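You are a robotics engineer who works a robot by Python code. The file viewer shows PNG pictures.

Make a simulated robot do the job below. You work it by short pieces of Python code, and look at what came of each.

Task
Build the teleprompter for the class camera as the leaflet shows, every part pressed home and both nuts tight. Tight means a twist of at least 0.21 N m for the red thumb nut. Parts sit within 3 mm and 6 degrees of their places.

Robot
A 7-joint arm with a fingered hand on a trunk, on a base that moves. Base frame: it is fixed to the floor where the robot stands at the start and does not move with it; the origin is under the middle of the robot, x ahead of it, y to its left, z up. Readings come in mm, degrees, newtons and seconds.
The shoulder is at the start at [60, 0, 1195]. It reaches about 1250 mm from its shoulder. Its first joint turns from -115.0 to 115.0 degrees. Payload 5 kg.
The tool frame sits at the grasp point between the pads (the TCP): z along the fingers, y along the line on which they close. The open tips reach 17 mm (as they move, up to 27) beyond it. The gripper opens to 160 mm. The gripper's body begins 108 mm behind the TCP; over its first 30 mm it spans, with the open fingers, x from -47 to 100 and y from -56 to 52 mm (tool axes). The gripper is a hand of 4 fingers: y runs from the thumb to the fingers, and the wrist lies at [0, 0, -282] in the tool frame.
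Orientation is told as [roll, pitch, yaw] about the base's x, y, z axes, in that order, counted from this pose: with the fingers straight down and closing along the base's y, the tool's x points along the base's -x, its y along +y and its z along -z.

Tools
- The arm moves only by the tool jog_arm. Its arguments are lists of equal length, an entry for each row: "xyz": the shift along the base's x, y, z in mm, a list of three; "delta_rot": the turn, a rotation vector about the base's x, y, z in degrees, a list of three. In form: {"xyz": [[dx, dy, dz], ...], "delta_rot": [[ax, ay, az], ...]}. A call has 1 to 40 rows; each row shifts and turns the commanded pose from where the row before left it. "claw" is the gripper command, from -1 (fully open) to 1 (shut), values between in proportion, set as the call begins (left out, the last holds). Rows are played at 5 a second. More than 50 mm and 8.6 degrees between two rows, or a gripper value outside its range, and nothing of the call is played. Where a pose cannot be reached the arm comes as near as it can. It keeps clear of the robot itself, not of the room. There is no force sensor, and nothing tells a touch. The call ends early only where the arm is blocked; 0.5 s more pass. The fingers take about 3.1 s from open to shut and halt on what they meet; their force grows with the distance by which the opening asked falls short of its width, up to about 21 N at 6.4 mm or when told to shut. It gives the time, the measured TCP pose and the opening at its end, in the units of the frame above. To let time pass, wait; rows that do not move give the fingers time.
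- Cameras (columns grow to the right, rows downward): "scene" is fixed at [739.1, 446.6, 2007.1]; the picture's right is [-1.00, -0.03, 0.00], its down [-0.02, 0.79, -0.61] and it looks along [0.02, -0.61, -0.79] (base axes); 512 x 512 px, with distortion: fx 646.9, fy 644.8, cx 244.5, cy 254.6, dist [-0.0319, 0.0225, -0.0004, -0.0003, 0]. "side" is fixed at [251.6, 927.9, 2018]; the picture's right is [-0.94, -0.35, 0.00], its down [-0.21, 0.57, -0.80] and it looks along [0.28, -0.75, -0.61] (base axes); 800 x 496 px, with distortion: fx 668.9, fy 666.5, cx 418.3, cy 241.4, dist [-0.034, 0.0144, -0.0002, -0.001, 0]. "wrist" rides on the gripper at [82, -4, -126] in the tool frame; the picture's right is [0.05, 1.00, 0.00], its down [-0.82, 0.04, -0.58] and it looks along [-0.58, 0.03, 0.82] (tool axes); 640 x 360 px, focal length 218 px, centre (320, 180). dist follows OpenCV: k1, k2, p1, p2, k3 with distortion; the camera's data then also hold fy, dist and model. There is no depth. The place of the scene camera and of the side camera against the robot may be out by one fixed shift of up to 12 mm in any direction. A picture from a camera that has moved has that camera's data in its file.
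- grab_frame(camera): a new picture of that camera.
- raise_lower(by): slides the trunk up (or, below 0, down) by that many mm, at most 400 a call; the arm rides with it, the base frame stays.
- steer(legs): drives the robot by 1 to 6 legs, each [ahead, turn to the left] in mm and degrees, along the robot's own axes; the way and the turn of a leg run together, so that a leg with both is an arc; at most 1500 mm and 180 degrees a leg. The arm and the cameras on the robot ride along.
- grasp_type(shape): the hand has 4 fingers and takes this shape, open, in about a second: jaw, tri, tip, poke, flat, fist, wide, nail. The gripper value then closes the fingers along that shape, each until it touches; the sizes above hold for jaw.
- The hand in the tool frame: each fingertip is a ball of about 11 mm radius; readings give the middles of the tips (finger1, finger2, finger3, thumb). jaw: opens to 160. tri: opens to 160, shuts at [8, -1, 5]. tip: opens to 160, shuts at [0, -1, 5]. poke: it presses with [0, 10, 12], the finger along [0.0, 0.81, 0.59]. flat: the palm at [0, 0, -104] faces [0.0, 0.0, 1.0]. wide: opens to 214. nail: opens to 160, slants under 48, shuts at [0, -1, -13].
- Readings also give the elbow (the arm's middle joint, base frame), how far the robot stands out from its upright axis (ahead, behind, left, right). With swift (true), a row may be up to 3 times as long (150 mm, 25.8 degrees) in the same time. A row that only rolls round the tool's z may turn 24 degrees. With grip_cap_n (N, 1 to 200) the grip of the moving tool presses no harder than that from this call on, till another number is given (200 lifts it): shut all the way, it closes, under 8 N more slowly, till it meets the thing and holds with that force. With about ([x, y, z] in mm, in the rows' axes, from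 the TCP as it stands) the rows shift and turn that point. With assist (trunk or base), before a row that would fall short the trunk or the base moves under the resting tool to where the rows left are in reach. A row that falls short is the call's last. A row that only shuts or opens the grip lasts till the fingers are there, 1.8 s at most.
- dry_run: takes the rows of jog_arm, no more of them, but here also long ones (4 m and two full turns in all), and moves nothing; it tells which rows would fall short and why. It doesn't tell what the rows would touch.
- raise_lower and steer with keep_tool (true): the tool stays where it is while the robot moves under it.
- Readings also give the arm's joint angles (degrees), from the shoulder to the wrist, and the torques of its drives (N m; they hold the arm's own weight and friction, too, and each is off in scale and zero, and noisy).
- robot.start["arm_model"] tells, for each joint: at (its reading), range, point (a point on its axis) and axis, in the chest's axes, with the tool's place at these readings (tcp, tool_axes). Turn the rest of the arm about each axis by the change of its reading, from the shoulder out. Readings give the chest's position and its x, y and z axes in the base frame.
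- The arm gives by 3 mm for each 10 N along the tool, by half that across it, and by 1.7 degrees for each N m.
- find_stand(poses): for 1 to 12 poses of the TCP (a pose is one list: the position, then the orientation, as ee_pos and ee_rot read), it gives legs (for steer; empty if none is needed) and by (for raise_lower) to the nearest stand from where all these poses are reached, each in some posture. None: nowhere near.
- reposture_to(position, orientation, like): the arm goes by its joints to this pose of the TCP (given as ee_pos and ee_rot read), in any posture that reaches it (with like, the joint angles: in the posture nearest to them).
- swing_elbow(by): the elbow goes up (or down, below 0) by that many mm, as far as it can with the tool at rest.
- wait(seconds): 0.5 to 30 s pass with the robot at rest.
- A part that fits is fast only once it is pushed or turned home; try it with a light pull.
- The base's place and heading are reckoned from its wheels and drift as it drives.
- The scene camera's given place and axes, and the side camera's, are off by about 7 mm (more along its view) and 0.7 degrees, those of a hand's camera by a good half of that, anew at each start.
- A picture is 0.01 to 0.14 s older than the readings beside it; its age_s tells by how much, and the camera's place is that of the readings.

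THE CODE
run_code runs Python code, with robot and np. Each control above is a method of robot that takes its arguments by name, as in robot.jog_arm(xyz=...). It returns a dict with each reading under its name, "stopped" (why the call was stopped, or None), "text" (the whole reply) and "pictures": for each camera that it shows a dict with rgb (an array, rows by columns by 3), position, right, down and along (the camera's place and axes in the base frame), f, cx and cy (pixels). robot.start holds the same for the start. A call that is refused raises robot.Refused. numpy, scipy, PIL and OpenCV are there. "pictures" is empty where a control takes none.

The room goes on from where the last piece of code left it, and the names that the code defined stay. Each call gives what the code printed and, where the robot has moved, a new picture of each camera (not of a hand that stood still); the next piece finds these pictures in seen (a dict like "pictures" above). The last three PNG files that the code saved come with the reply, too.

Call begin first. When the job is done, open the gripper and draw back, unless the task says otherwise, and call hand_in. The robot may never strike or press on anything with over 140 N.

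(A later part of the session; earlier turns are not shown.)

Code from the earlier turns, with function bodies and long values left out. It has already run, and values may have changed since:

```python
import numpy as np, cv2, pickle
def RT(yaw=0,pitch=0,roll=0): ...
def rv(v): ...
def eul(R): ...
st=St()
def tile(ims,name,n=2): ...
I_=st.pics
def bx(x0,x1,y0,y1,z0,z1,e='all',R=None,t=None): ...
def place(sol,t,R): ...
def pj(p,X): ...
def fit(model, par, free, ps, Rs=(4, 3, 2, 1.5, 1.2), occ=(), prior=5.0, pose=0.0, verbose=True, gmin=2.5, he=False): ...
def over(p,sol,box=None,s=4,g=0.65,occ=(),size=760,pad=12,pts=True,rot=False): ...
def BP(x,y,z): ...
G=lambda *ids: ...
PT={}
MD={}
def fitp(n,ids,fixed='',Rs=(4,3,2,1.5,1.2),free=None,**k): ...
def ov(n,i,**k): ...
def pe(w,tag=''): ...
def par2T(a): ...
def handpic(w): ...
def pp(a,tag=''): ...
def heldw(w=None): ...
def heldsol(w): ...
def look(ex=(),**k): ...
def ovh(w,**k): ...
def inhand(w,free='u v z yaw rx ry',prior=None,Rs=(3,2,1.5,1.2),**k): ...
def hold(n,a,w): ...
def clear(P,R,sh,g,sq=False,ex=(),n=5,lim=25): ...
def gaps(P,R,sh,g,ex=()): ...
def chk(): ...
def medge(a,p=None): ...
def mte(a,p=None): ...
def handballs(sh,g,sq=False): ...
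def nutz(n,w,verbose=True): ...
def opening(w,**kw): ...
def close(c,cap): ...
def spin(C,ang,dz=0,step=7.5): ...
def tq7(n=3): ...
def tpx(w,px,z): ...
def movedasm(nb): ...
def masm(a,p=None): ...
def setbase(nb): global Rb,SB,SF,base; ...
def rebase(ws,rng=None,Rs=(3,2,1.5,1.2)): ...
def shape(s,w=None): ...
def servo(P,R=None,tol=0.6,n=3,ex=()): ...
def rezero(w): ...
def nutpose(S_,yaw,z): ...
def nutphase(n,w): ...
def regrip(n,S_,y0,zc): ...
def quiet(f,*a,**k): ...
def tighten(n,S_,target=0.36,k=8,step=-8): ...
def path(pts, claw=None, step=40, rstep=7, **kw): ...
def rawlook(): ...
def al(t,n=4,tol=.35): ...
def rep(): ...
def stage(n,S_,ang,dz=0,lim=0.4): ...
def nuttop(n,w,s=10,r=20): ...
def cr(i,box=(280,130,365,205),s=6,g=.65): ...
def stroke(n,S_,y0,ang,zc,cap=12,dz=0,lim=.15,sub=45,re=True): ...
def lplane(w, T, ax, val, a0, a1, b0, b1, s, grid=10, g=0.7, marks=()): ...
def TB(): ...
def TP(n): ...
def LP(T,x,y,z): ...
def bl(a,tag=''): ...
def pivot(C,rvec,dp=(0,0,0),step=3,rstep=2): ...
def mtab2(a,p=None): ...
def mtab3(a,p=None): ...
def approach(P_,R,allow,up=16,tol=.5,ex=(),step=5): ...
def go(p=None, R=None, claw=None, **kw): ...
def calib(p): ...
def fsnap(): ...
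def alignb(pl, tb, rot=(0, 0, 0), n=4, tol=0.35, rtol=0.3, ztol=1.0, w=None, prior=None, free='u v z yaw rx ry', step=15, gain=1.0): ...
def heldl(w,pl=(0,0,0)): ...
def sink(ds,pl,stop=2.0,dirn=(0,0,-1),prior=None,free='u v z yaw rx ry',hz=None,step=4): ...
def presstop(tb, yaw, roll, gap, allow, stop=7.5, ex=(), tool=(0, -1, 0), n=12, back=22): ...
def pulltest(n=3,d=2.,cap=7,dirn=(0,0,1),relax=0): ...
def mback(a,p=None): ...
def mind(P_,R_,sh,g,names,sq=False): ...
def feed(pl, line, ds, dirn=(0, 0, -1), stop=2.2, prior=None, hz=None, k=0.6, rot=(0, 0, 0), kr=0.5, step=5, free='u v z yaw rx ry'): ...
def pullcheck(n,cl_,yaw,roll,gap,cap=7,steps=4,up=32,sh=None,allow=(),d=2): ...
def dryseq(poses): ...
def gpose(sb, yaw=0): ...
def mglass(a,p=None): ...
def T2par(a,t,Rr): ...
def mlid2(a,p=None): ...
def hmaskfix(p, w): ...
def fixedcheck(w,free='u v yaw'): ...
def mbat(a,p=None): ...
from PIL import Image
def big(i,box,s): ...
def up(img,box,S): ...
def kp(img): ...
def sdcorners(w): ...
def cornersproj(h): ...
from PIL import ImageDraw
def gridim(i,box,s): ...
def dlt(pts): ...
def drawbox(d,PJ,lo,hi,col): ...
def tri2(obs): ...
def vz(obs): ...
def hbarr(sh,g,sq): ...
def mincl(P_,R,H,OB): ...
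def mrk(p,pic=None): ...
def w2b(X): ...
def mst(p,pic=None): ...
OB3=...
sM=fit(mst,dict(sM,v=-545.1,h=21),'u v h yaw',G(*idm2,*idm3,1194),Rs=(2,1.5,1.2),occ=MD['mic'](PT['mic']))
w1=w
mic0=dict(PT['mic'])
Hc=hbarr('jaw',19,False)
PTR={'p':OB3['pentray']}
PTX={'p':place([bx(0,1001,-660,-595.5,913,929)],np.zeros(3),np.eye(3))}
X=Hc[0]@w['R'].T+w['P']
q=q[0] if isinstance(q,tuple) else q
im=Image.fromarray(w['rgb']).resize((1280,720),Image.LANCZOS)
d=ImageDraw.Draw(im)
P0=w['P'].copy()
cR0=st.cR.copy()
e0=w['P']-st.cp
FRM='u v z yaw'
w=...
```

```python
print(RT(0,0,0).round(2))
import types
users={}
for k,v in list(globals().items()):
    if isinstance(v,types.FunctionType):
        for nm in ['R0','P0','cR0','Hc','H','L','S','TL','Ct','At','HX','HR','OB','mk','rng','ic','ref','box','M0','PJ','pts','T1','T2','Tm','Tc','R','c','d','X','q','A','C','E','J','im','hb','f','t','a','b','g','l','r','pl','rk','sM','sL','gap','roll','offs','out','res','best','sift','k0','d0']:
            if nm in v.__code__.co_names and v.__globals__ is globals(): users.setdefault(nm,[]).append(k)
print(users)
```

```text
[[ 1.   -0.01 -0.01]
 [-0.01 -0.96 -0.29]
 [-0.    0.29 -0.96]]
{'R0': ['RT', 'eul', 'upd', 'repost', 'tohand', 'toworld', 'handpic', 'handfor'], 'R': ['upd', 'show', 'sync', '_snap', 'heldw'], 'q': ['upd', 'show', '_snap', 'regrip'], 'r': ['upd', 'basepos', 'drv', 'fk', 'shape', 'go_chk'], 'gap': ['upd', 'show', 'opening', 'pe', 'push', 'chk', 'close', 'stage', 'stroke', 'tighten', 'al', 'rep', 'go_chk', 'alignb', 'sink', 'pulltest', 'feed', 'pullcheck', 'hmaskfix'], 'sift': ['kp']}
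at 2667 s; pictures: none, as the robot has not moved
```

```python
R0=np.diag([-1.,1,-1]); print(RT(0,0,0).round(2))
print({k:(np.round(v,2) if isinstance(v,np.ndarray) else v) for k,v in vars(st).items() if k not in ('w','last','h','h0') and not isinstance(v,dict)})
go(st.cp+[0,15,10],step=8); w=look(); pe(w); print(mincl(w['P'],w['R'],Hc,PTX)); print(st.h)
inhand(w,free=FRM,prior=dict(z=1)); st.allow=set()
tile([ovh(w,size=640)],'a.png',2)
```

```text
95],
        [130, 123, 114],
        [122, 124, 121],
        ...,
        [135, 131, 128],
        [136, 130, 128],
        [136, 130, 128]],

       [[123, 111,  98],
        [141, 137, 130],
        [112, 117, 117],
        ...,
        [134, 129, 127],
        [137, 131, 129],
        [137, 130, 128]]], shape=(360, 640, 3), dtype=uint8), 'cam': 'wrist', 'tp': array([ 880.97, -531.27,  850.7 ]), 'tR': array([[-1.  ,  0.02,  0.01],
       [ 0.01,  0.99, -0.14],
       [-0.01, -0.14, -0.99]]), 'cp': array([ 880.48, -532.21,  849.43]), 'cR': array([[ 1.  , -0.01,  0.  ],
       [-0.01, -0.9 , -0.43],
       [ 0.01,  0.43, -0.9 ]]), 'tips': array([[ 30.2,  16.1,   5.9],
       [  0. ,  16. ,   6. ],
       [-31.2,  20.7,   6.6],
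       [ -0.9, -20.7,   4.1]]), 'q': array([  8. ,  42.7, -35.1, 109.9,   6.9,  18.9,  51.2]), 'id': 1223, 'raw': (array([ 963.47, -476.26,  962.  ]), array([[ 0.04, -0.91,  0.42],
       [-0.82,  0.21,  0.54],
       [-0.58, -0.37, -0.73]])), 'P': array([ 881.04, -532.14,  850.52]), 'R': array([[ 0.01,  0.99,  0.15],
       [ 0.96,  0.03, -0.28],
       [-0.29,  0.15, -0.95]]), 'fixed': True, 'P0': array([ 881.05, -532.17,  850.55]), 'R0': array([[ 0.01,  0.99,  0.15],
       [ 0.96,  0.03, -0.28],
       [-0.29,  0.15, -0.95]]), 'fi': array([[[177.29, 175.83, 179.43],
        [178.06, 176.67, 179.69],
        [178.18, 177.3 , 179.24],
        ...,
        [134.78, 131.  , 130.82],
        [136.27, 132.01, 131.1 ],
        [135.65, 131.8 , 130.3 ]],

       [[178.1 , 177.19, 179.73],
        [177.68, 176.78, 179.3 ],
        [178.16, 177.34, 179.71],
        ...,
        [135.13, 131.43, 131.32],
        [135.48, 131.71, 130.86],
        [135.74, 132.03, 131.03]],

       [[178.55, 177.8 , 179.68],
        [177.25, 176.44, 178.82],
        [177.55, 176.8 , 179.25],
        ...,
        [135.19, 131.58, 131.39],
        [135.69, 132.01, 131.17],
        [134.85, 131.15, 130.22]],

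       ...,

       [[152.93, 141.13, 129.01],
        [153.18, 144.01, 134.93],
        [149.89, 146.73, 142.16],
        ...,
        [163.23, 159.88, 157.08],
        [163.44, 159.28, 156.69],
        [163.4 , 159.14, 156.63]],

       [[153.89, 143.51, 131.77],
        [157.83, 151.92, 144.11],
        [149.36, 150.74, 148.1 ],
        ...,
        [163.34, 159.69, 157.27],
        [164.12, 159.26, 157.38],
        [164.22, 159.14, 157.33]],

       [[155.77, 146.43, 135.54],
        [162.73, 158.9 , 152.53],
        [145.01, 148.7 , 147.93],
        ...,
        [163.14, 158.95, 157.06],
        [164.66, 159.6 , 157.86],
        [164.89, 159.26, 157.54]]], shape=(360, 640, 3), dtype=float32), 'mask': array([[0, 0, 0, ..., 0, 0, 0],
       [0, 0, 0, ..., 0, 0, 0],
       [0, 0, 0, ..., 0, 0, 0],
       ...,
       [1, 1, 1, ..., 1, 1, 1],
       [1, 1, 1, ..., 1, 1, 1],
       [1, 1, 1, ..., 1, 1, 1]], shape=(360, 640), dtype=uint8)}, {'position': array([ 856.87, -401.52,  950.93]), 'right': array([0.99, 0.08, 0.13]), 'down': array([-0.05, -0.62,  0.78]), 'along': array([ 0.15, -0.78, -0.61]), 'f': 217.7, 'cx': 320.0, 'cy': 180.0, 'age_s': 0.021, 'rgb': array([[[169, 170, 174],
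        [167, 168, 171],
        [169, 170, 173],
        ...,
        [116, 111, 110],
        [116, 112, 111],
        [113, 109, 108]],

       [[168, 169, 173],
        [168, 169, 172],
        [169, 170, 173],
        ...,
        [115, 111, 110],
        [114, 109, 109],
        [115, 111, 110]],

       [[167, 168, 172],
        [167, 168, 172],
        [168, 169, 173],
        ...,
        [116, 111, 111],
        [117, 111, 112],
        [115, 110, 111]],

       ...,

       [[134, 116,  99],
        [135, 117,  99],
        [136, 119, 101],
        ...,
        [149, 145, 141],
        [150, 146, 142],
        [149, 144, 141]],

       [[136, 117, 101],
        [136, 118, 101],
        [137, 120, 102],
        ...,
        [149, 144, 141],
        [150, 145, 141],
        [149, 144, 141]],

       [[138, 120, 104],
        [140, 123, 105],
        [138, 121, 104],
        ...,
        [151, 147, 143],
        [150, 145, 142],
        [150, 145, 142]]], shape=(360, 640, 3), dtype=uint8), 'cam': 'wrist', 'tp': array([ 880.88, -516.64,  857.5 ]), 'tR': array([[-1.  ,  0.02,  0.01],
       [ 0.01,  0.99, -0.14],
       [-0.01, -0.14, -0.99]]), 'cp': array([ 880.48, -517.09,  857.35]), 'cR': array([[ 1.  , -0.01,  0.  ],
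       [-0.01, -0.9 , -0.43],
       [ 0.01,  0.43, -0.9 ]]), 'tips': array([[ 30.2,  16.1,   5.9],
       [  0. ,  16. ,   6. ],
       [-31.2,  20.7,   6.6],
       [ -0.9, -20.7,   4.1]]), 'q': array([  5.7,  41.6, -36.3, 111.2,   6.8,  19.2,  52.2]), 'id': 1224, 'raw': (array([ 962.59, -460.22,  970.  ]), array([[ 0.04, -0.91,  0.42],
       [-0.82,  0.21,  0.54],
       [-0.58, -0.37, -0.73]])), 'P': array([ 880.63, -516.87,  857.91]), 'R': array([[ 0.01,  0.99,  0.15],
       [ 0.96,  0.03, -0.28],
       [-0.29,  0.15, -0.95]]), 'fixed': True, 'P0': array([ 880.63, -516.9 ,  857.95]), 'R0': array([[ 0.01,  0.99,  0.15],
       [ 0.96,  0.03, -0.28],
       [-0.29,  0.15, -0.95]]), 'fi': array([[[190.76, 191.55, 194.54],
        [190.06, 190.86, 193.31],
        [191.06, 191.7 , 194.07],
        ...,
        [146.73, 142.51, 141.63],
        [146.36, 142.56, 141.81],
        [145.04, 141.41, 140.55]],

       [[190.37, 191.16, 194.17],
        [190.35, 191.14, 193.67],
        [191.09, 191.79, 194.23],
        ...,
        [146.23, 142.39, 141.66],
        [145.71, 141.39, 141.23],
        [145.8 , 141.95, 141.39]],

       [[189.78, 190.51, 193.65],
        [189.86, 190.65, 193.73],
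        [190.42, 191.27, 194.2 ],
        ...,
        [146.96, 142.43, 142.34],
        [147.24, 142.15, 142.77],
        [146.4 , 141.77, 142.47]],

       ...,

       [[162.85, 147.21, 131.59],
        [163.4 , 147.99, 131.78],
        [164.14, 149.4 , 133.17],
        ...,
        [175.14, 171.67, 168.41],
        [175.71, 172.17, 168.95],
        [175.24, 171.25, 168.57]],

       [[164.28, 148.22, 133.47],
        [164.53, 149.1 , 133.62],
        [165.02, 150.38, 134.37],
        ...,
        [175.29, 171.31, 168.51],
        [175.74, 171.7 , 168.6 ],
        [175.31, 171.19, 168.54]],

       [[165.83, 150.36, 135.67],
        [166.61, 151.79, 136.11],
        [165.92, 151.34, 135.87],
        ...,
        [176.17, 172.62, 169.51],
        [175.91, 171.86, 169.16],
        [175.75, 171.62, 169.09]]], shape=(360, 640, 3), dtype=float32), 'mask': array([[0, 0, 0, ..., 0, 0, 0],
       [0, 0, 0, ..., 0, 0, 0],
       [0, 0, 0, ..., 0, 0, 0],
       ...,
       [1, 1, 1, ..., 1, 1, 1],
       [1, 1, 1, ..., 1, 1, 1],
       [1, 1, 1, ..., 1, 1, 1]], shape=(360, 640), dtype=uint8)}], 'p': array([ 880.88, -516.64,  857.5 ]), 'R': array([[-1.  ,  0.02,  0.01],
       [ 0.01,  0.99, -0.14],
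       [-0.01, -0.14, -0.99]]), 'q': array([  5.7,  41.6, -36.3, 111.2,   6.8,  19.2,  52.2]), 'tq': array([ -1.74, -34.8 ,  -8.31, -10.62,  -0.72,  -0.05,  -0.16]), 'gap': 18.2, 'tips': array([[ 30.2,  16.1,   5.9],
       [  0. ,  16. ,   6. ],
       [-31.2,  20.7,   6.6],
       [ -0.9, -20.7,   4.1]]), 'cp': array([ 880.48, -517.09,  857.35]), 'cR': array([[ 1.  , -0.01,  0.  ],
       [-0.01, -0.9 , -0.43],
       [ 0.01,  0.43, -0.9 ]]), 'yaw': -180.54653250194292, 'held': 'mic', 'allow': {'stands', 'pentray', 'mic'}, 'g0': 17.9, 'off': array([1.05, 1.15, 0.19]), 'e0': array([-0.05,  1.03,  6.85])}
 1225 P [ 880.25 -503.71  866.96] ypr [179.55   0.19  24.89] P-cp [-0.23 -1.62 -0.39] read-P [ 0.94 -0.07  0.64] gap 18.2
(49.9, 'p', 'f1-1')
{'u': np.float64(-0.40728610497529466), 'v': np.float64(-1.9308459688855106), 'z': np.float64(-5.526578452017626), 'yaw': np.float64(-89.45797967419172), 'rx': np.float64(-16.998579276191524), 'ry': np.float64(0.1966128371163641), 'r1': 10.145567444412071, 'r2': 14.195091819774333, 'y0': -31.45085465381752, 'y1': 10, 'y2': 44.21388973136908}
fit n=52 med|e|=0.25 in=0.60: u -0.02(0.36), v -1.85(0.13), z -5.73(0.49), yaw -89.20(0.28)
at 2669 s; pictures: scene, wrist, side, a.png
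```

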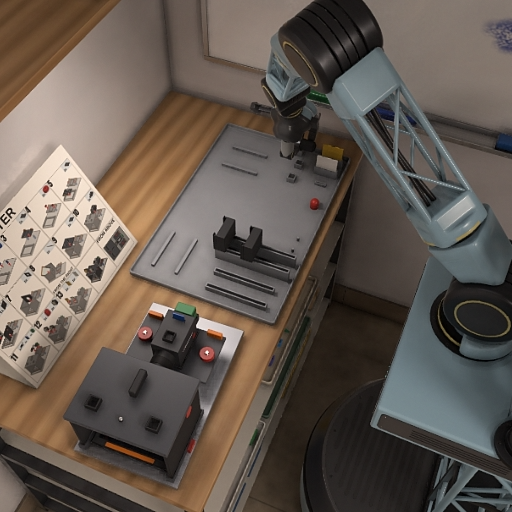

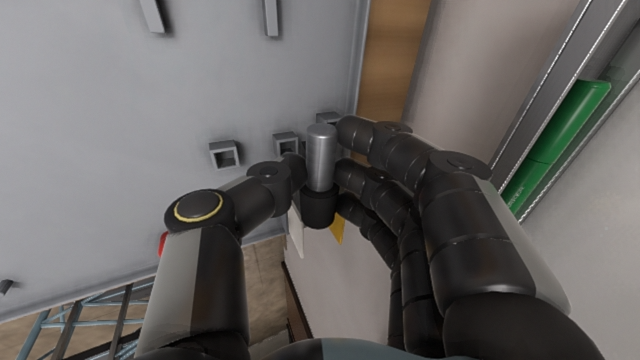

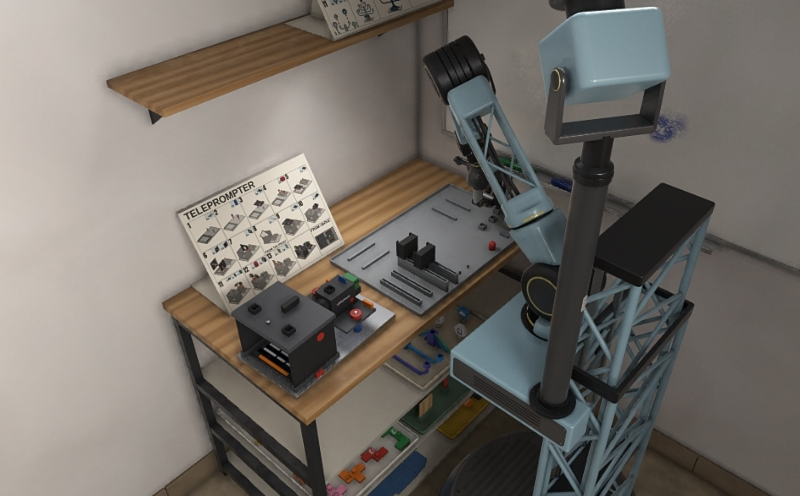

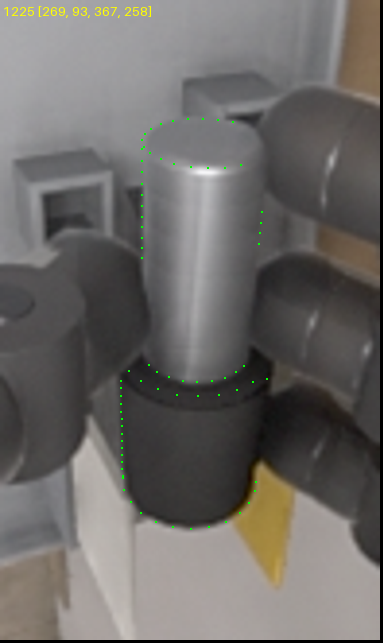

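```python
go(st.cp+[20,20,20],step=10); w=look(); ids=[w['id']]
go(st.cp+[20,30,5],step=12); w=look(); ids.append(w['id'])
sM=fit(mst,dict(sM,v=-545.1,h=19.5),'u v h yaw',G(*ids,1182,1181,1183,1194),Rs=(2,1.5,1.2),occ=MD['mic'](mic0))
t_,R_=par2T(mic0); print('stand in mic frame',R_.T@(np.array([sM['u'],sM['v'],785.8])-t_))
go([950,-330,915],RT(-180.5,0,17),step=15); w=look()
mmic0=MD['mic']
def mmic2(p,pic=None):
    t,R=par2T(p); return mmic0(p,pic)+place([bx(-p['fw'],p['fw'],p['fy']-7,p['fy']+7,-p['fh'],-7,e='all')],t,R)
MD['mic']=mmic2; st.h.update(fw=7,fy=-3.3,fh=29.2); st.h0=dict(st.h)
inhand(w,free=FRM,prior=dict(z=1))
a,b=fsnap()
tile([over(w,heldsol(w),size=700,pad=6,g='auto'),cr(w,(290,115,330,175),12),over(a,heldsol(w),size=500,pad=10,g='auto'),over(b,heldsol(w),size=500,pad=10,g='auto')],'a.png',2)
tile([over(I_[i],mst(sM),size=400,pad=10,g='auto') for i in ids],'b.png',2)
```

```text
fit n=113 med|e|=0.22 in=0.75: u 885.63(0.24), v -544.27(0.19), h 23.26(0.52), yaw 0.72(1.09)
stand in mic frame [  0.92  -3.3  -29.24]
fit n=49 med|e|=0.33 in=0.53: u -0.76(0.55), v -1.77(0.14), z -5.93(0.63), yaw -90.85(0.27)
at 2675 s; pictures: scene, wrist, side, a.png, b.png
```

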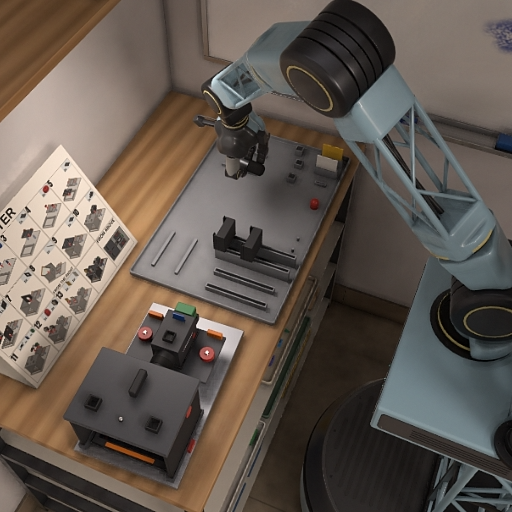

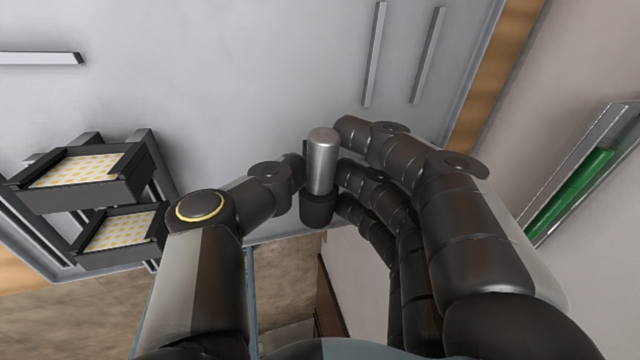

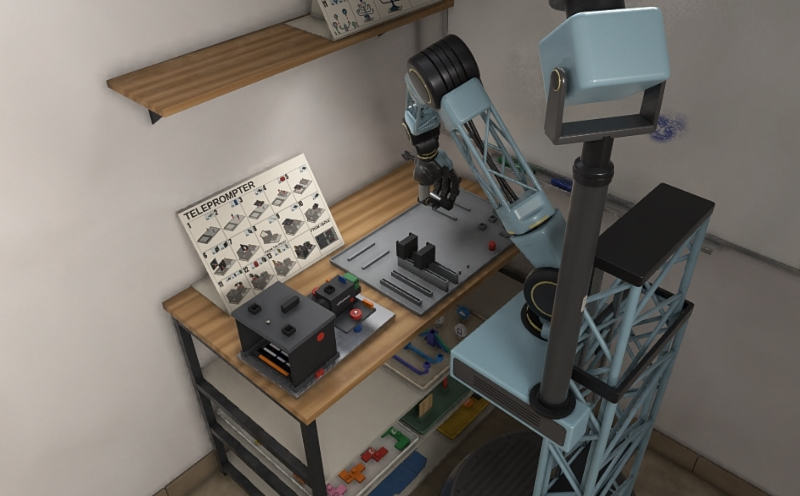

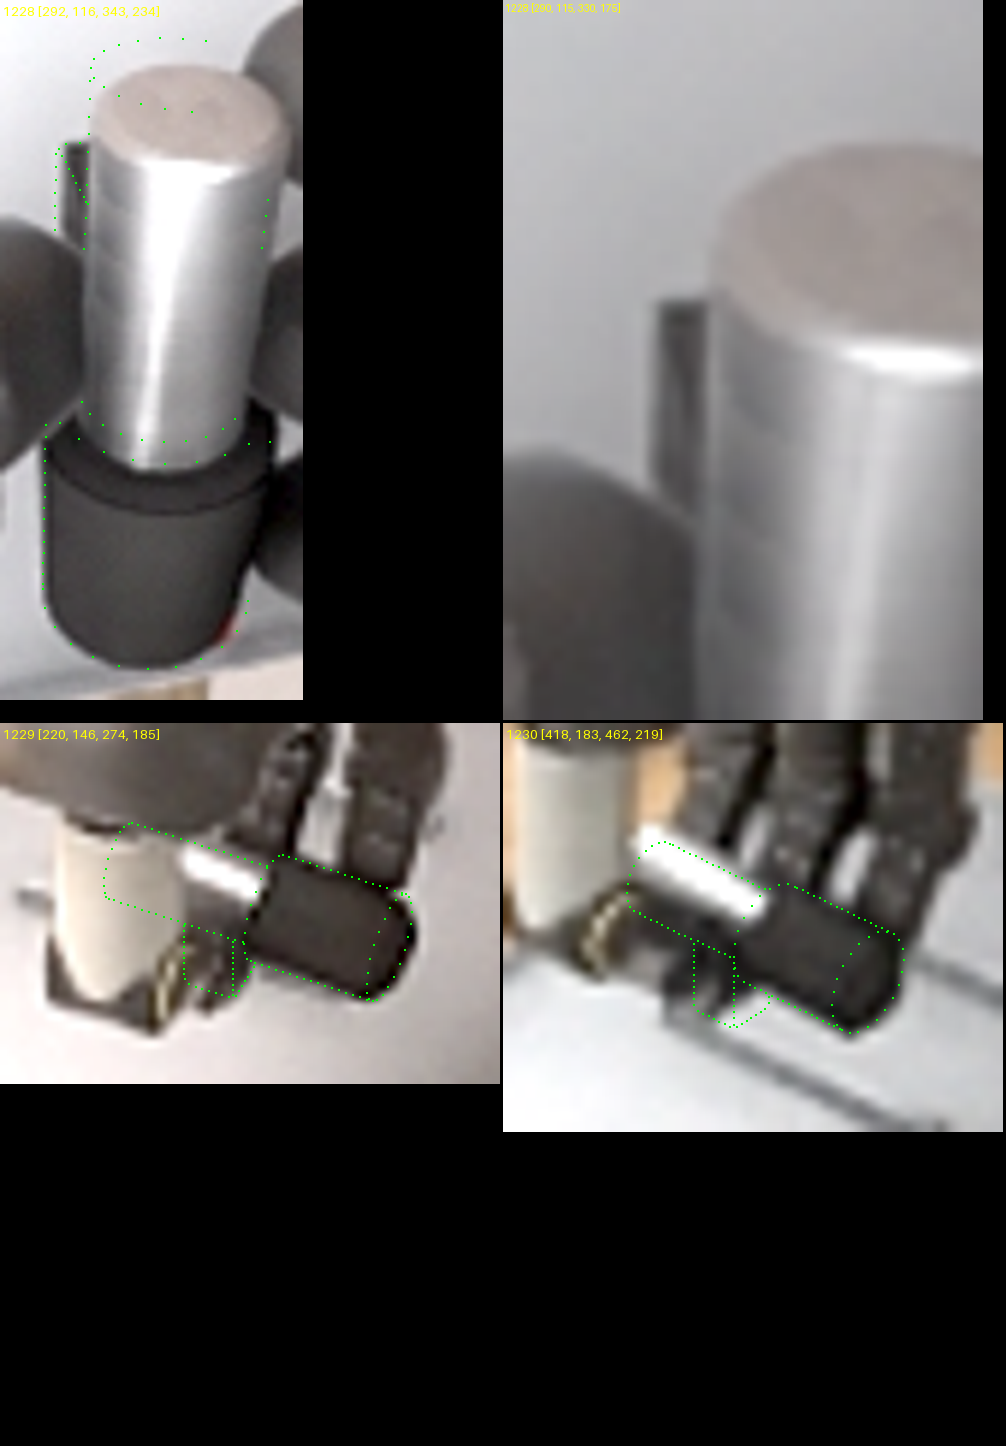

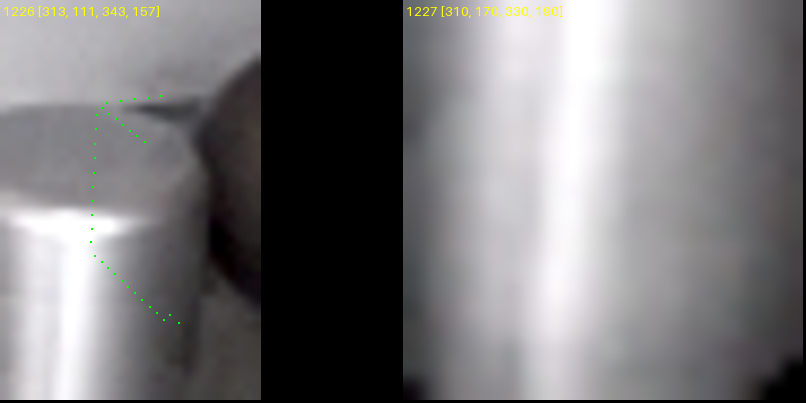

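```python
hs=[]
for ry in [-12,-8,-4,0,4,8,12]:
    h=fit(MD['mic'],dict(st.h,ry=ry),'u v z yaw rx ry',[handpic(w)],Rs=(4,3,2,1.5,1.2),prior=dict(u=3,v=2,z=3,yaw=3,rx=3,ry=8)); hs.append(h)
print(st.tips)
tile([cr(I_[i],(290,105,360,235),4) for i in [1217,1225,1226,1227,1228]],'a.png',5)
```

```text
fit n=45 med|e|=0.21 in=0.60: u -0.16(0.68), v -1.73(0.15), z -6.21(0.97), yaw -92.25(0.40), rx -15.87(0.89), ry -15.75(1.14)
fit n=50 med|e|=0.32 in=0.58: u -0.15(1.24), v -1.75(0.15), z -5.33(1.46), yaw -91.37(0.36), rx -15.39(0.63), ry -4.12(1.09)
fit n=47 med|e|=0.16 in=0.64: u -0.78(0.69), v -1.72(0.15), z -4.92(0.87), yaw -90.82(0.27), rx -15.23(0.56), ry 2.04(0.62)
fit n=47 med|e|=0.15 in=0.64: u -0.79(0.67), v -1.73(0.14), z -4.91(0.84), yaw -90.78(0.26), rx -15.21(0.56), ry 2.04(0.62)
fit n=47 med|e|=0.26 in=0.64: u -0.75(0.69), v -1.73(0.15), z -4.94(0.87), yaw -90.79(0.28), rx -15.22(0.57), ry 2.15(0.63)
fit n=52 med|e|=0.35 in=0.56: u -0.43(0.68), v -1.77(0.15), z -5.39(0.87), yaw -90.83(0.28), rx -15.19(0.59), ry 2.52(0.66)
fit n=58 med|e|=0.47 in=0.47: u 0.75(1.41), v -2.00(0.17), z -6.81(1.90), yaw -90.36(0.31), rx -14.97(0.61), ry 9.70(1.18)
[[ 29.6  14.2   6.1]
 [  0.   16.    6. ]
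 [-30.4  20.7   5.2]
 [  0.4 -21.6   3.9]]
at 2675 s; pictures: a.png
```

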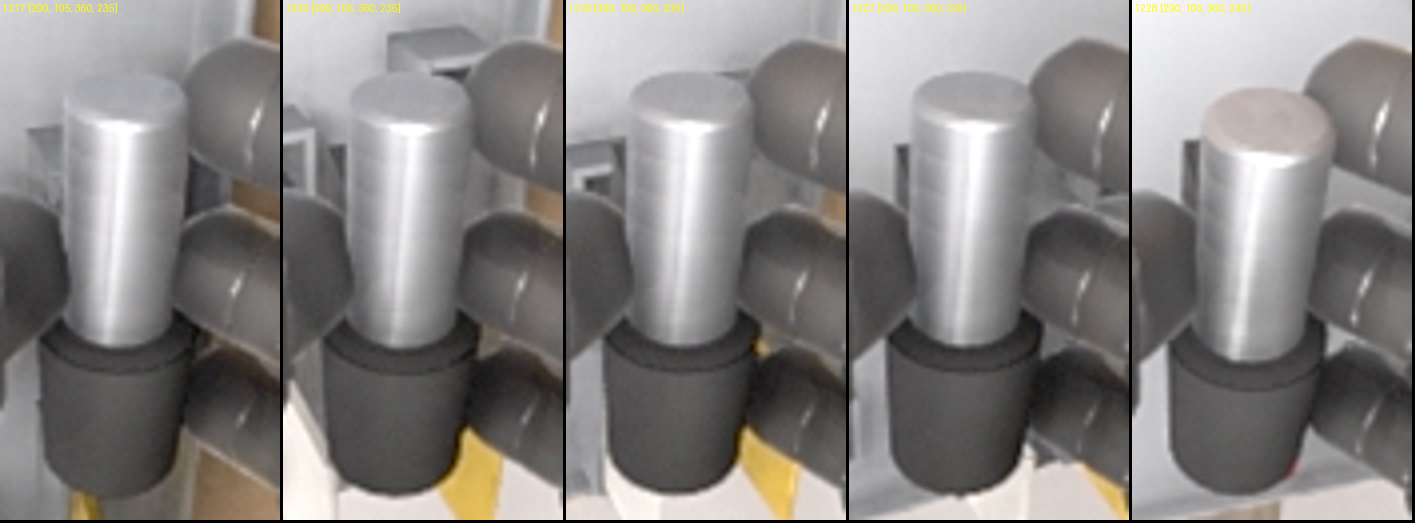

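```python
hp=handpic(w); hp2=dict(hp); hp2['mask']=np.zeros((360,640),np.uint8)
def mmic3(p,pic=None):
    S_=mmic2(p,pic); return S_
hs=[]
for z0,ry in [(-2,6.5),(-1,8),(-3,5)]:
    h=fit(MD['mic'],dict(st.h,ry=ry,z=z0,yaw=-91,u=0,v=-2),'u v z yaw rx ry',[hp],Rs=(2,1.5,1.2),prior=dict(u=2,v=2,z=2,yaw=3,rx=3,ry=3)); hs.append(h)
tile([over(hp2,MD['mic'](h),size=700,pad=6,g='auto') for h in hs],'a.png',3)
```

```text
fit n=66 med|e|=0.19 in=0.74: u 0.35(0.50), v -1.75(0.10), z -1.97(0.69), yaw -90.28(0.21), rx -14.76(0.51), ry 8.58(0.45)
fit n=65 med|e|=0.18 in=0.72: u 0.14(0.44), v -1.76(0.10), z -1.68(0.62), yaw -90.31(0.22), rx -14.70(0.51), ry 8.71(0.41)
fit n=65 med|e|=0.20 in=0.68: u 0.63(0.61), v -1.75(0.10), z -2.36(0.83), yaw -90.29(0.21), rx -14.82(0.51), ry 8.25(0.54)
at 2675 s; pictures: a.png
```

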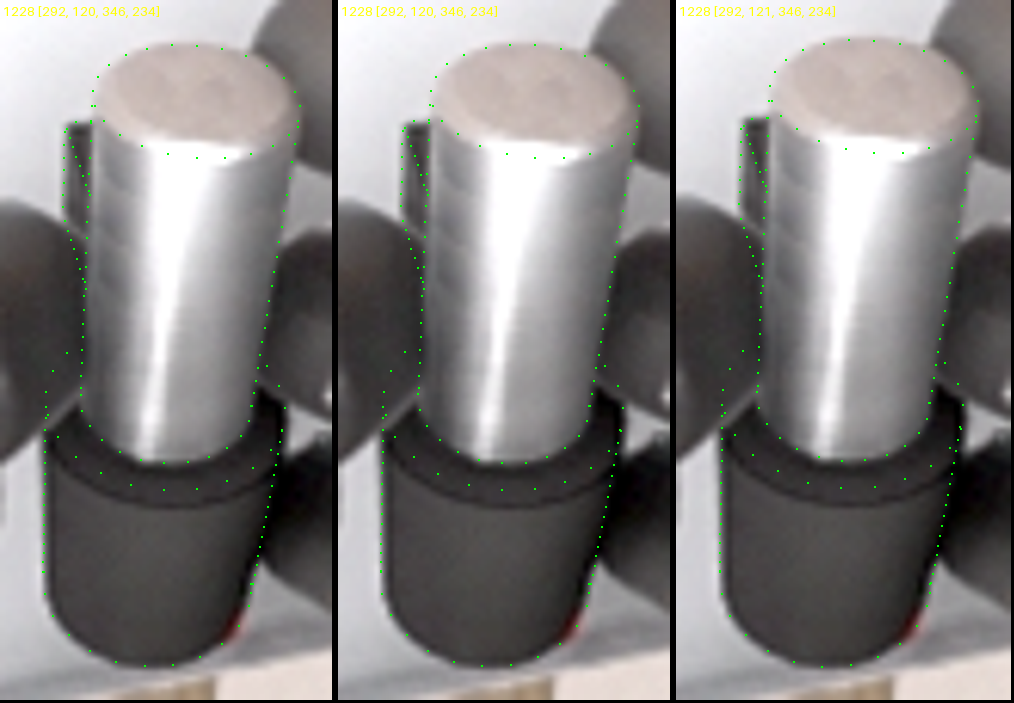

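```python
st.h=hs[0]; st.h0=dict(st.h)
def score(h,hp,name):
    # share of the model's visible edge points that find an edge within 0.7 px
    import io,contextlib,re
    b=io.StringIO()
    with contextlib.redirect_stdout(b): h2=fit(MD[name],h,'u v z yaw rx ry',[hp],Rs=(2,1.5,1.2),prior=dict(u=2,v=2,z=2,yaw=3,rx=3,ry=3))
    m=re.search(r'n=(\d+) med\|e\|=([\d.]+) in=([\d.]+)',b.getvalue()); return int(m[1])*float(m[3]),float(m[2]),h2
def refit(w,dz=(-6,-3,0,3,6),dry=(-7,0,7)):
    hp=handpic(w); out=[]
    for a in dz:
        for b in dry:
            try: out.append(score(dict(st.h,z=st.h['z']+a,ry=st.h['ry']+b),hp,st.held)+(a,b))
            except Exception as e: pass
    out.sort(key=lambda r:-r[0]); cur=[o for o in out if o[3]==0 and o[4]==0]
    for o in out[:2]+cur: print('  refit',round(o[0]),o[1],o[3:],{k:round(float(o[2][k]),1) for k in ['u','v','z','yaw','rx','ry']})
    return out
plm=(0,-3.3,-29.2); shl=TB()[1].T@(LP(TP('cam'),0,17.95,70.26)-TB()[0]); print(shl)
Rc_=par2T(heldw(w))[1]; Rf=TP('cam')[1]@Rc_.T@st.cR; print(eul(Rf))
Pf=BP(*shl)+[0,0,25]; print(clear(Pf,Rf,'jaw',18,n=5))
path([([950,-310,1000],None,15)]); w=look(); refit(w)
path([(Pf+[10,-40,90],Rf,15)]); st.yaw=-267; w=look(); o=refit(w)
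```

```text
[   0.7  -152.04  117.06]
[92.09 -8.27 15.23]
clear: cam/thumb-tip 6.1, sd/f1-tip 11.8
None
  refit 44 0.27 (-3, 0) {'u': 0.5, 'v': -1.7, 'z': -2.7, 'yaw': -90.7, 'rx': -14.9, 'ry': 7.2}
  refit 43 0.22 (0, 0) {'u': 0.3, 'v': -1.8, 'z': -2.1, 'yaw': -90.4, 'rx': -14.7, 'ry': 8.8}
  refit 43 0.22 (0, 0) {'u': 0.3, 'v': -1.8, 'z': -2.1, 'yaw': -90.4, 'rx': -14.7, 'ry': 8.8}
  refit 46 0.19 (0, 0) {'u': 0.1, 'v': -1.9, 'z': -1.4, 'yaw': -90.7, 'rx': -14.7, 'ry': 9.1}
  refit 42 0.23 (-3, 0) {'u': 1.2, 'v': -1.9, 'z': -3.2, 'yaw': -90.9, 'rx': -13.4, 'ry': 7.7}
  refit 46 0.19 (0, 0) {'u': 0.1, 'v': -1.9, 'z': -1.4, 'yaw': -90.7, 'rx': -14.7, 'ry': 9.1}
at 2684 s; pictures: scene, wrist, side
```

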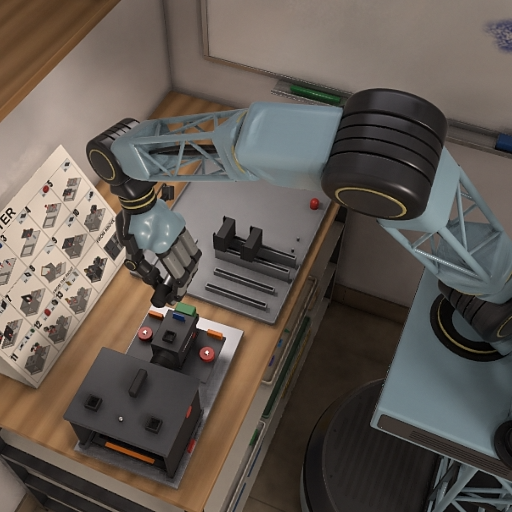

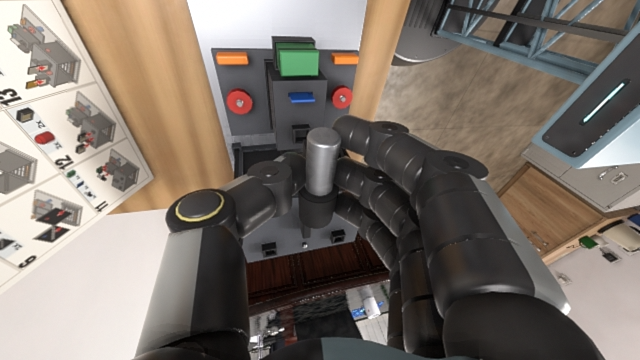

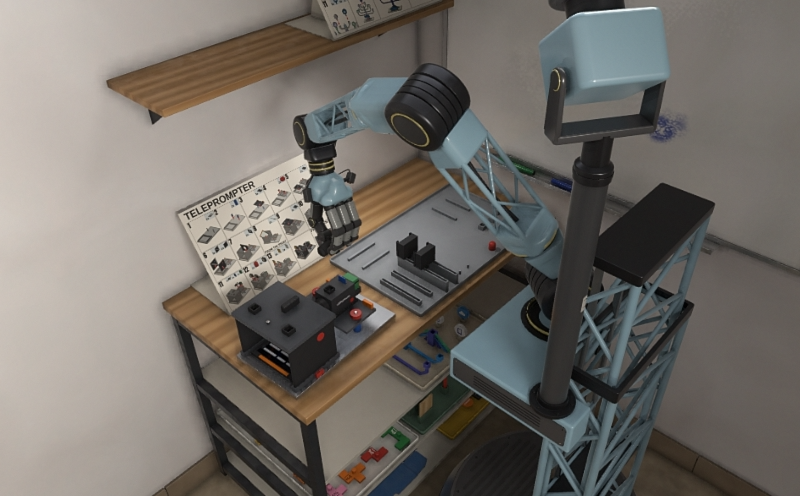

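```python
st.h.update(u=.25,v=-1.85,z=-1.85,yaw=-90.5,rx=-14.7,ry=8.7); st.h0=dict(st.h)
PRM=dict(u=.2,v=.3,z=.2,yaw=.3,rx=.2,ry=.2)
w=alignb(plm,shl+[0,0,25],rot=(0,0,-.42),n=2,prior=PRM,step=12,rtol=.5,tol=.6)
st.allow={'cam'}
w=alignb(plm,shl+[0,0,3],rot=(0,0,-.42),n=4,w=w,prior=PRM,step=6,rtol=.5); pe(w); refit(w,dz=(-3,0,3),dry=(0,)); print(st.q)
a,b=fsnap(); SH=MD['cam'](PT['cam'])[1:2]
tile([over(dict(w,mask=np.zeros((360,640),np.uint8)),heldsol(w)+SH,size=700,pad=6,g='auto'),cr(w,(285,115,335,175),12),over(a,heldsol(w)+SH,size=500,pad=10,g='auto'),over(b,heldsol(w)+SH,size=500,pad=10,g='auto')],'a.png',2)
```

```text
ab 1233 e [ -8.77  43.37 -59.12] r [ 0.16 -0.31  0.53] hz -1.8 16.3
  ab 1234 e [ 0.31 -1.48  0.04] r [-0.13  0.07  0.15] hz -1.8 16.4
  ab 1235 e [0.55 0.48 0.35] r [-0.08  0.08  0.13] hz -1.8 16.4
  ab 1235 e [  0.55   0.48 -21.65] r [-0.08  0.08  0.13] hz -1.8 16.4
  ab 1236 e [-1.27 -0.35 -0.74] r [-0.04  0.08  0.14] hz -1.8 16.4
  ab 1237 e [0.48 0.43 1.41] r [ 0.06 -0.14 -0.11] hz -1.8 16.3
  ab 1238 e [-0.55  0.43 -0.6 ] r [ 0.07 -0.16 -0.12] hz -1.8 16.3
  ab 1239 e [-0.56  0.44 -0.62] r [ 0.07 -0.15 -0.13] hz -1.8 16.3
 1239 P [898.14 159.67 946.53] ypr [92.79 -8.53 14.97] P-cp [1.01 0.08 0.47] read-P [-0.27  0.    0.67] gap 16.3
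  refit 49 0.13 (0, 0) {'u': 0.2, 'v': -1.9, 'z': -1.4, 'yaw': -91.1, 'rx': -14.0, 'ry': 8.8}
  refit 37 0.18 (3, 0) {'u': -0.0, 'v': -1.8, 'z': 2.1, 'yaw': -90.9, 'rx': -15.6, 'ry': 7.2}
  refit 49 0.13 (0, 0) {'u': 0.2, 'v': -1.9, 'z': -1.4, 'yaw': -91.1, 'rx': -14.0, 'ry': 8.8}
[-53.8  37.4 -49.3 108.   39.9  68.3 160.2]
at 2692 s; pictures: scene, wrist, side, a.png
```

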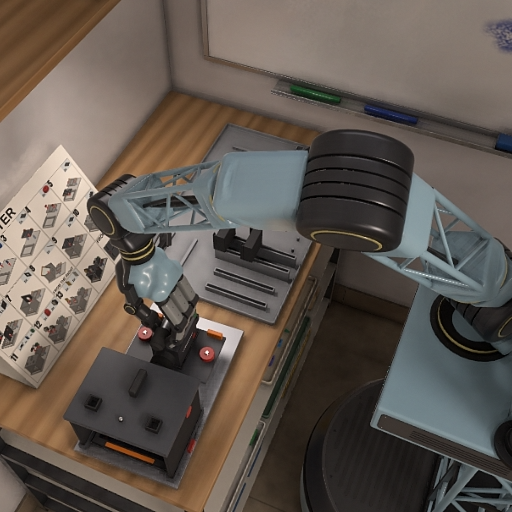

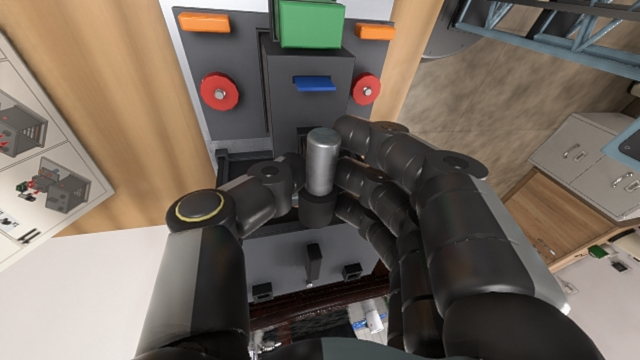

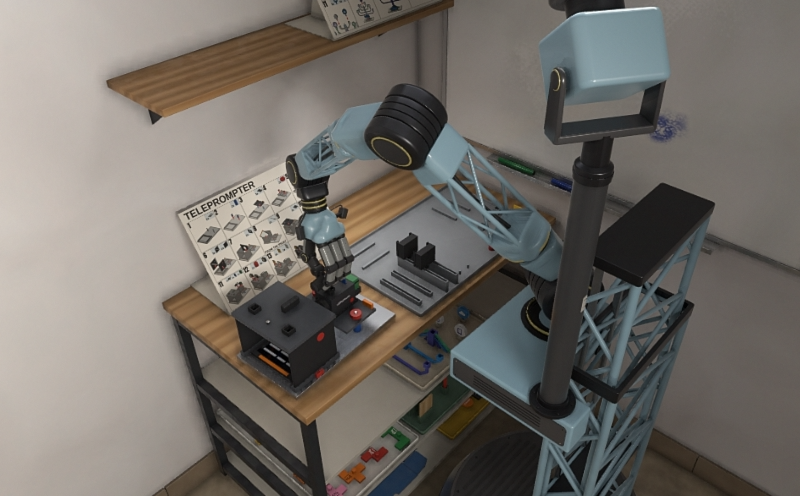

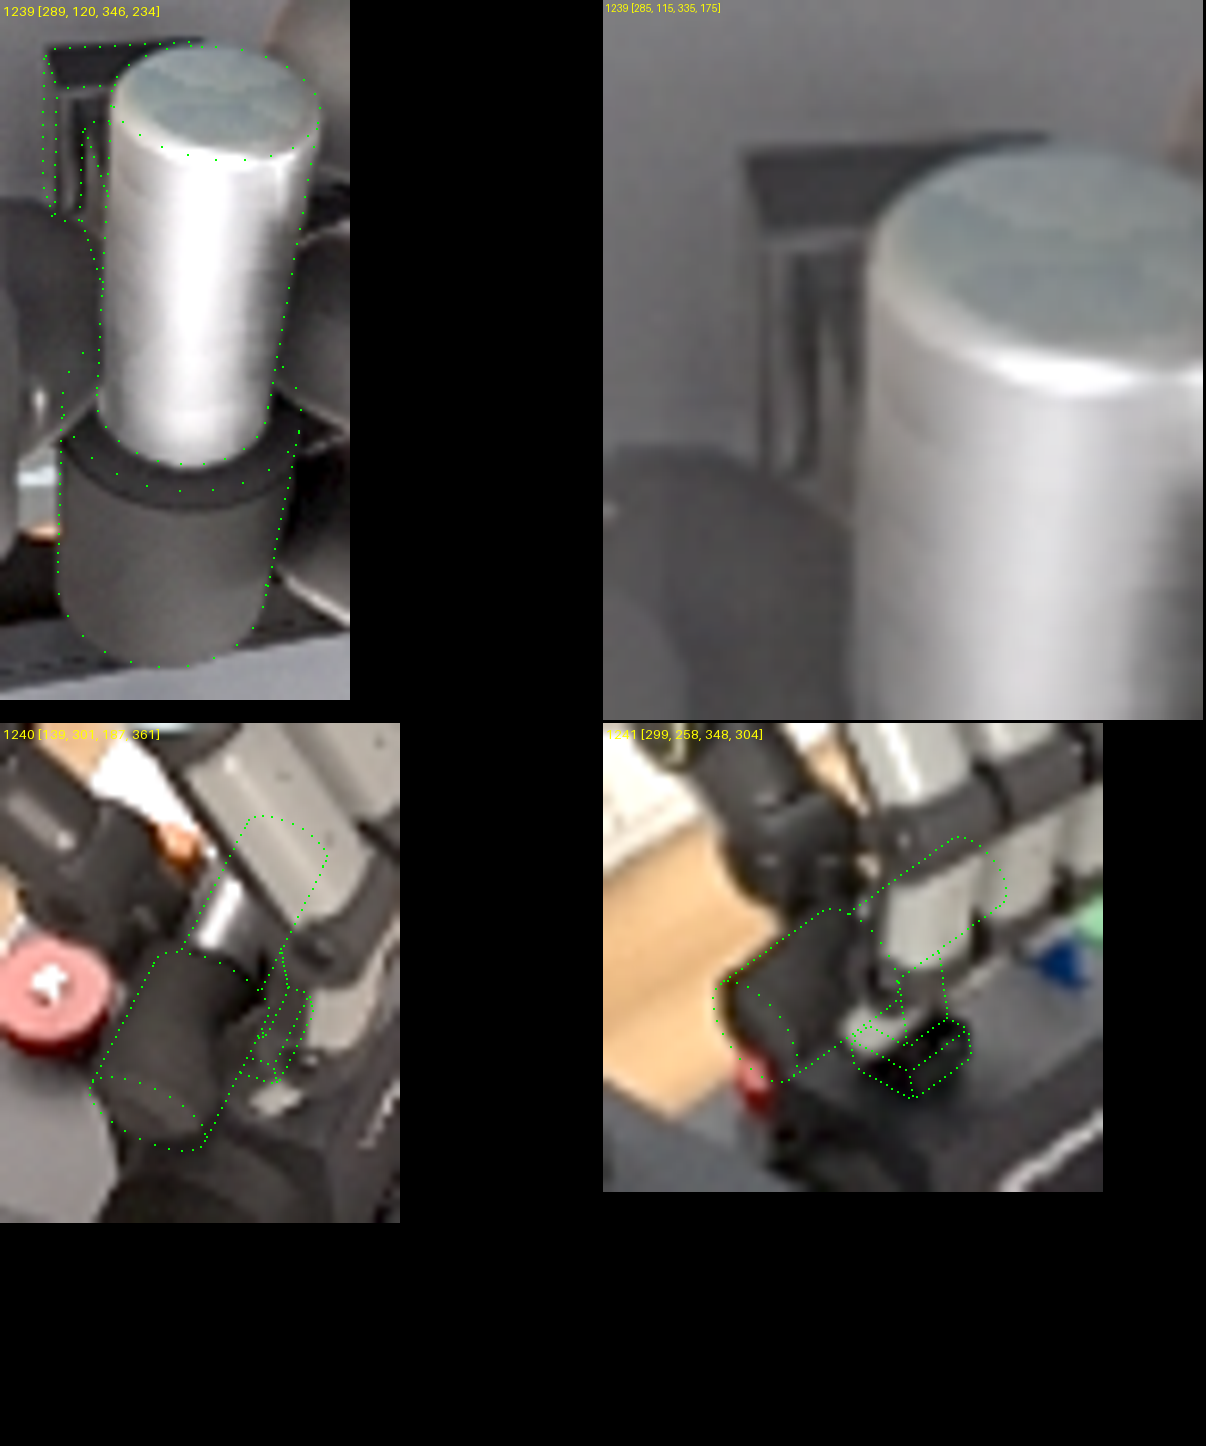

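```python
PRM2=dict(u=.4,v=.4,z=.8,yaw=.5,rx=.3,ry=.8)
w=feed(plm,shl,[1.5,1.5,1.5,1.5,1.5,1.5,1.5,1.5,1.5,1.5],stop=2.6,prior=PRM2,hz=0.5,rot=(0,0,-.42),kr=.3); pp(st.h,'h')
tile([over(dict(w,mask=np.zeros((360,640),np.uint8)),heldsol(w)+SH,size=700,pad=6,g='auto'),cr(w,(285,115,335,175),12)],'a.png',2)
```

```text
1242 pt [   0.1 -151.8  119.7] rot [-0.3  0.2 -0.5] give [-0.8  0.6  0.3] hz -1.6 16.3 [-31.38 -11.26]
1243 pt [   0.6 -152.   118. ] rot [-0.2  0.2 -0.4] give [-0.6  0.5  0.1] hz -1.6 16.3 [-32.25 -10.66]
1244 pt [   0.9 -151.4  116.4] rot [ 0.1 -0.3 -0.4] give [-0.6  1.   0.1] hz -1.6 16.3 [-31.49 -11.1 ]
1245 pt [   0.6 -151.9  114.8] rot [ 0.1 -0.3 -0.5] give [-0.8  0.8 -0.1] hz -1.5 16.3 [-30.85 -11.11]
1246 pt [   1.  -151.5  113.9] rot [-0.2 -0.4 -0.3] give [-0.6  1.4  0.1] hz -1.2 16.3 [-31.64 -10.18]
1247 pt [   1.2 -151.4  111.8] rot [-0.2  0.2 -0.1] give [ 0.   1.8 -0.5] hz -1.2 16.7 [-31.17 -10.59]
1248 pt [   0.8 -152.   110.5] rot [ 0.5  0.2 -0.5] give [-0.1  1.3 -0.2] hz -1.2 16.7 [-30.74  -9.88]
1249 pt [   0.3 -151.9  109.5] rot [ 0.7  0.1 -0.6] give [-0.5  1.3  0.3] hz -1.2 16.6 [-30.59  -9.38]
1250 pt [   0.1 -151.3  107.8] rot [ 0.9 -0.2 -0.3] give [-1.   1.9 -0.1] hz -1.0 16.8 [-30.8   -8.99]
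1251 pt [   0.2 -151.3  108.1] rot [ 0.3 -0.1 -0.3] give [-1.1  2.2  1.3] hz -0.7 16.8 [-29.72  -9.4 ]
h u 0.63 v -1.47 z -0.70 yaw -90.41 rx -14.72 ry 8.33
at 2702 s; pictures: scene, wrist, side, a.png
```

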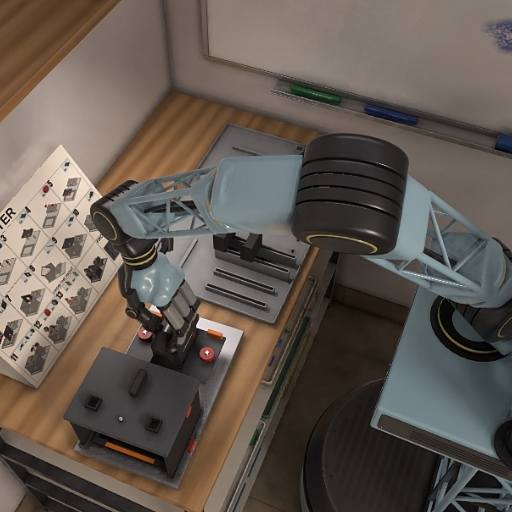

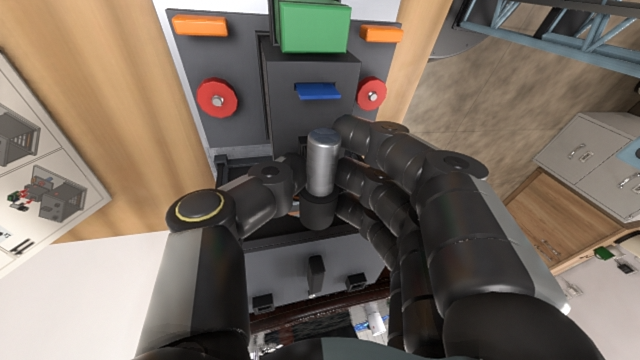

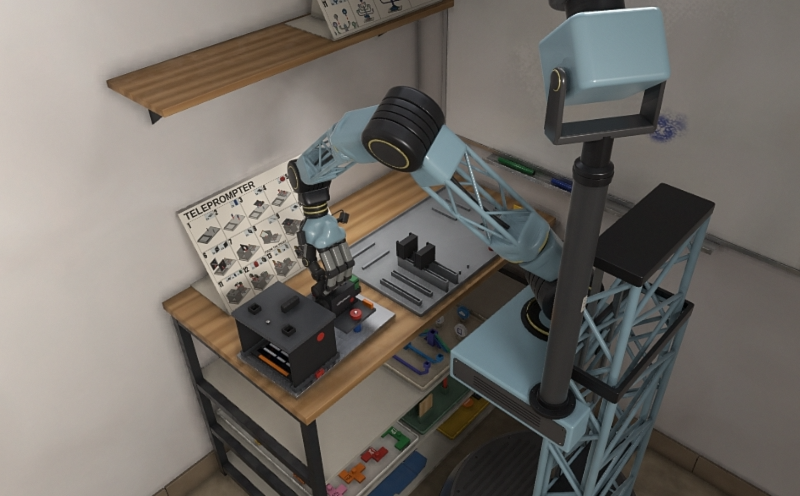

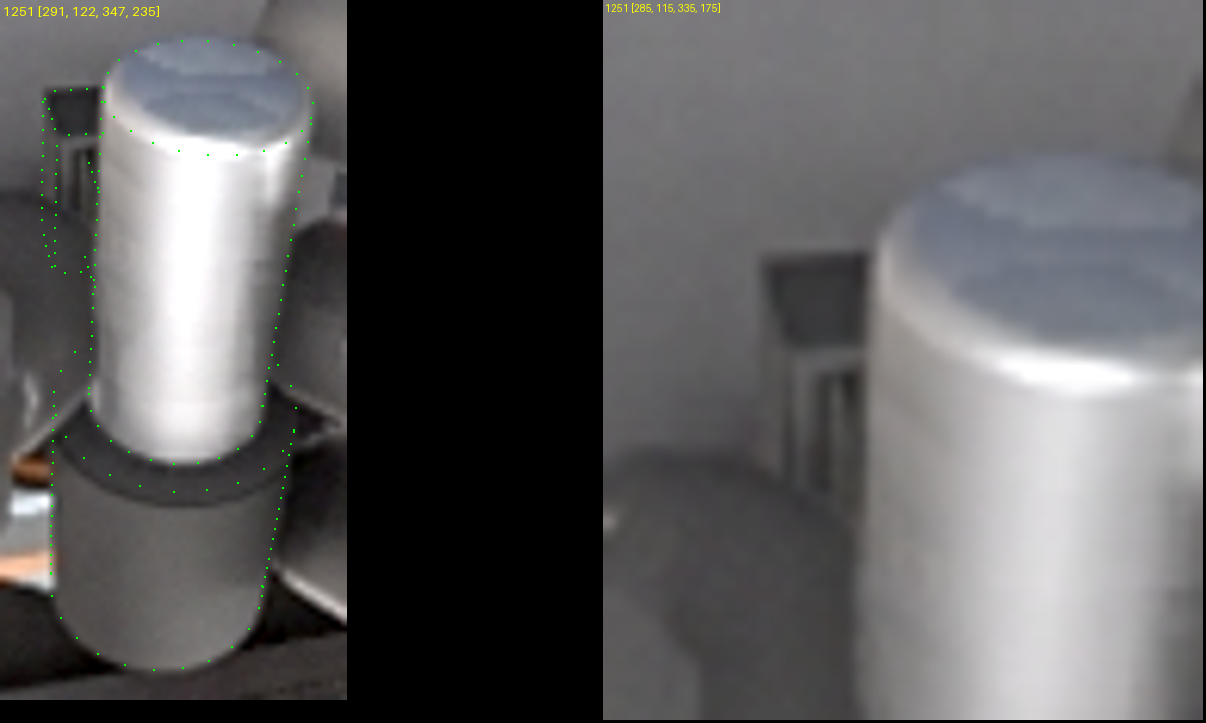

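```python
e0=st.e0.copy(); go(st.cp+TB()[1]@np.array([-.6,1.6,0]),step=3)
for i in range(6):
    go(st.cp+[0,0,-1.3],step=3); w=look(); inhand(w,prior=dict(PRM2,z=1.5),verbose=False); st.h0=dict(st.h); l,r=heldl(w,plm); g=TB()[1].T@(w['P']-st.cp-e0)
    print(w['id'],l.round(1),r.round(1),g.round(1),'hz %.1f'%st.h['z'],st.gap,st.tq[[1,3]])
    if g[2]>5 or st.h['z']>1.5: break
st.w=w
```

```text
1252 [   0.4 -151.5  108.3] [ 0.2 -0.1 -0.3] [-0.3  0.9  2.1] hz -0.0 17.3 [-28.22  -9.34]
1253 [   0.2 -151.5  108.4] [ 0.1 -0.1 -0.3] [-0.1  0.9  3.1] hz 0.3 16.8 [-27.89  -8.59]
1254 [   0.2 -151.3  108.3] [ 0.2 -0.3 -0.2] [-0.2  1.1  3.9] hz 0.7 16.6 [-25.99  -7.02]
1255 [   0.3 -151.8  108.6] [ 0.1 -0.3 -0.3] [0.  0.6 4.9] hz 1.2 16.3 [-25.75  -6.57]
1256 [   0.5 -151.8  108.5] [ 0.2 -0.3 -0.3] [0.3 0.5 5.3] hz 1.9 16.3 [-23.82  -5.55]
at 2707 s; pictures: scene, wrist, side
```

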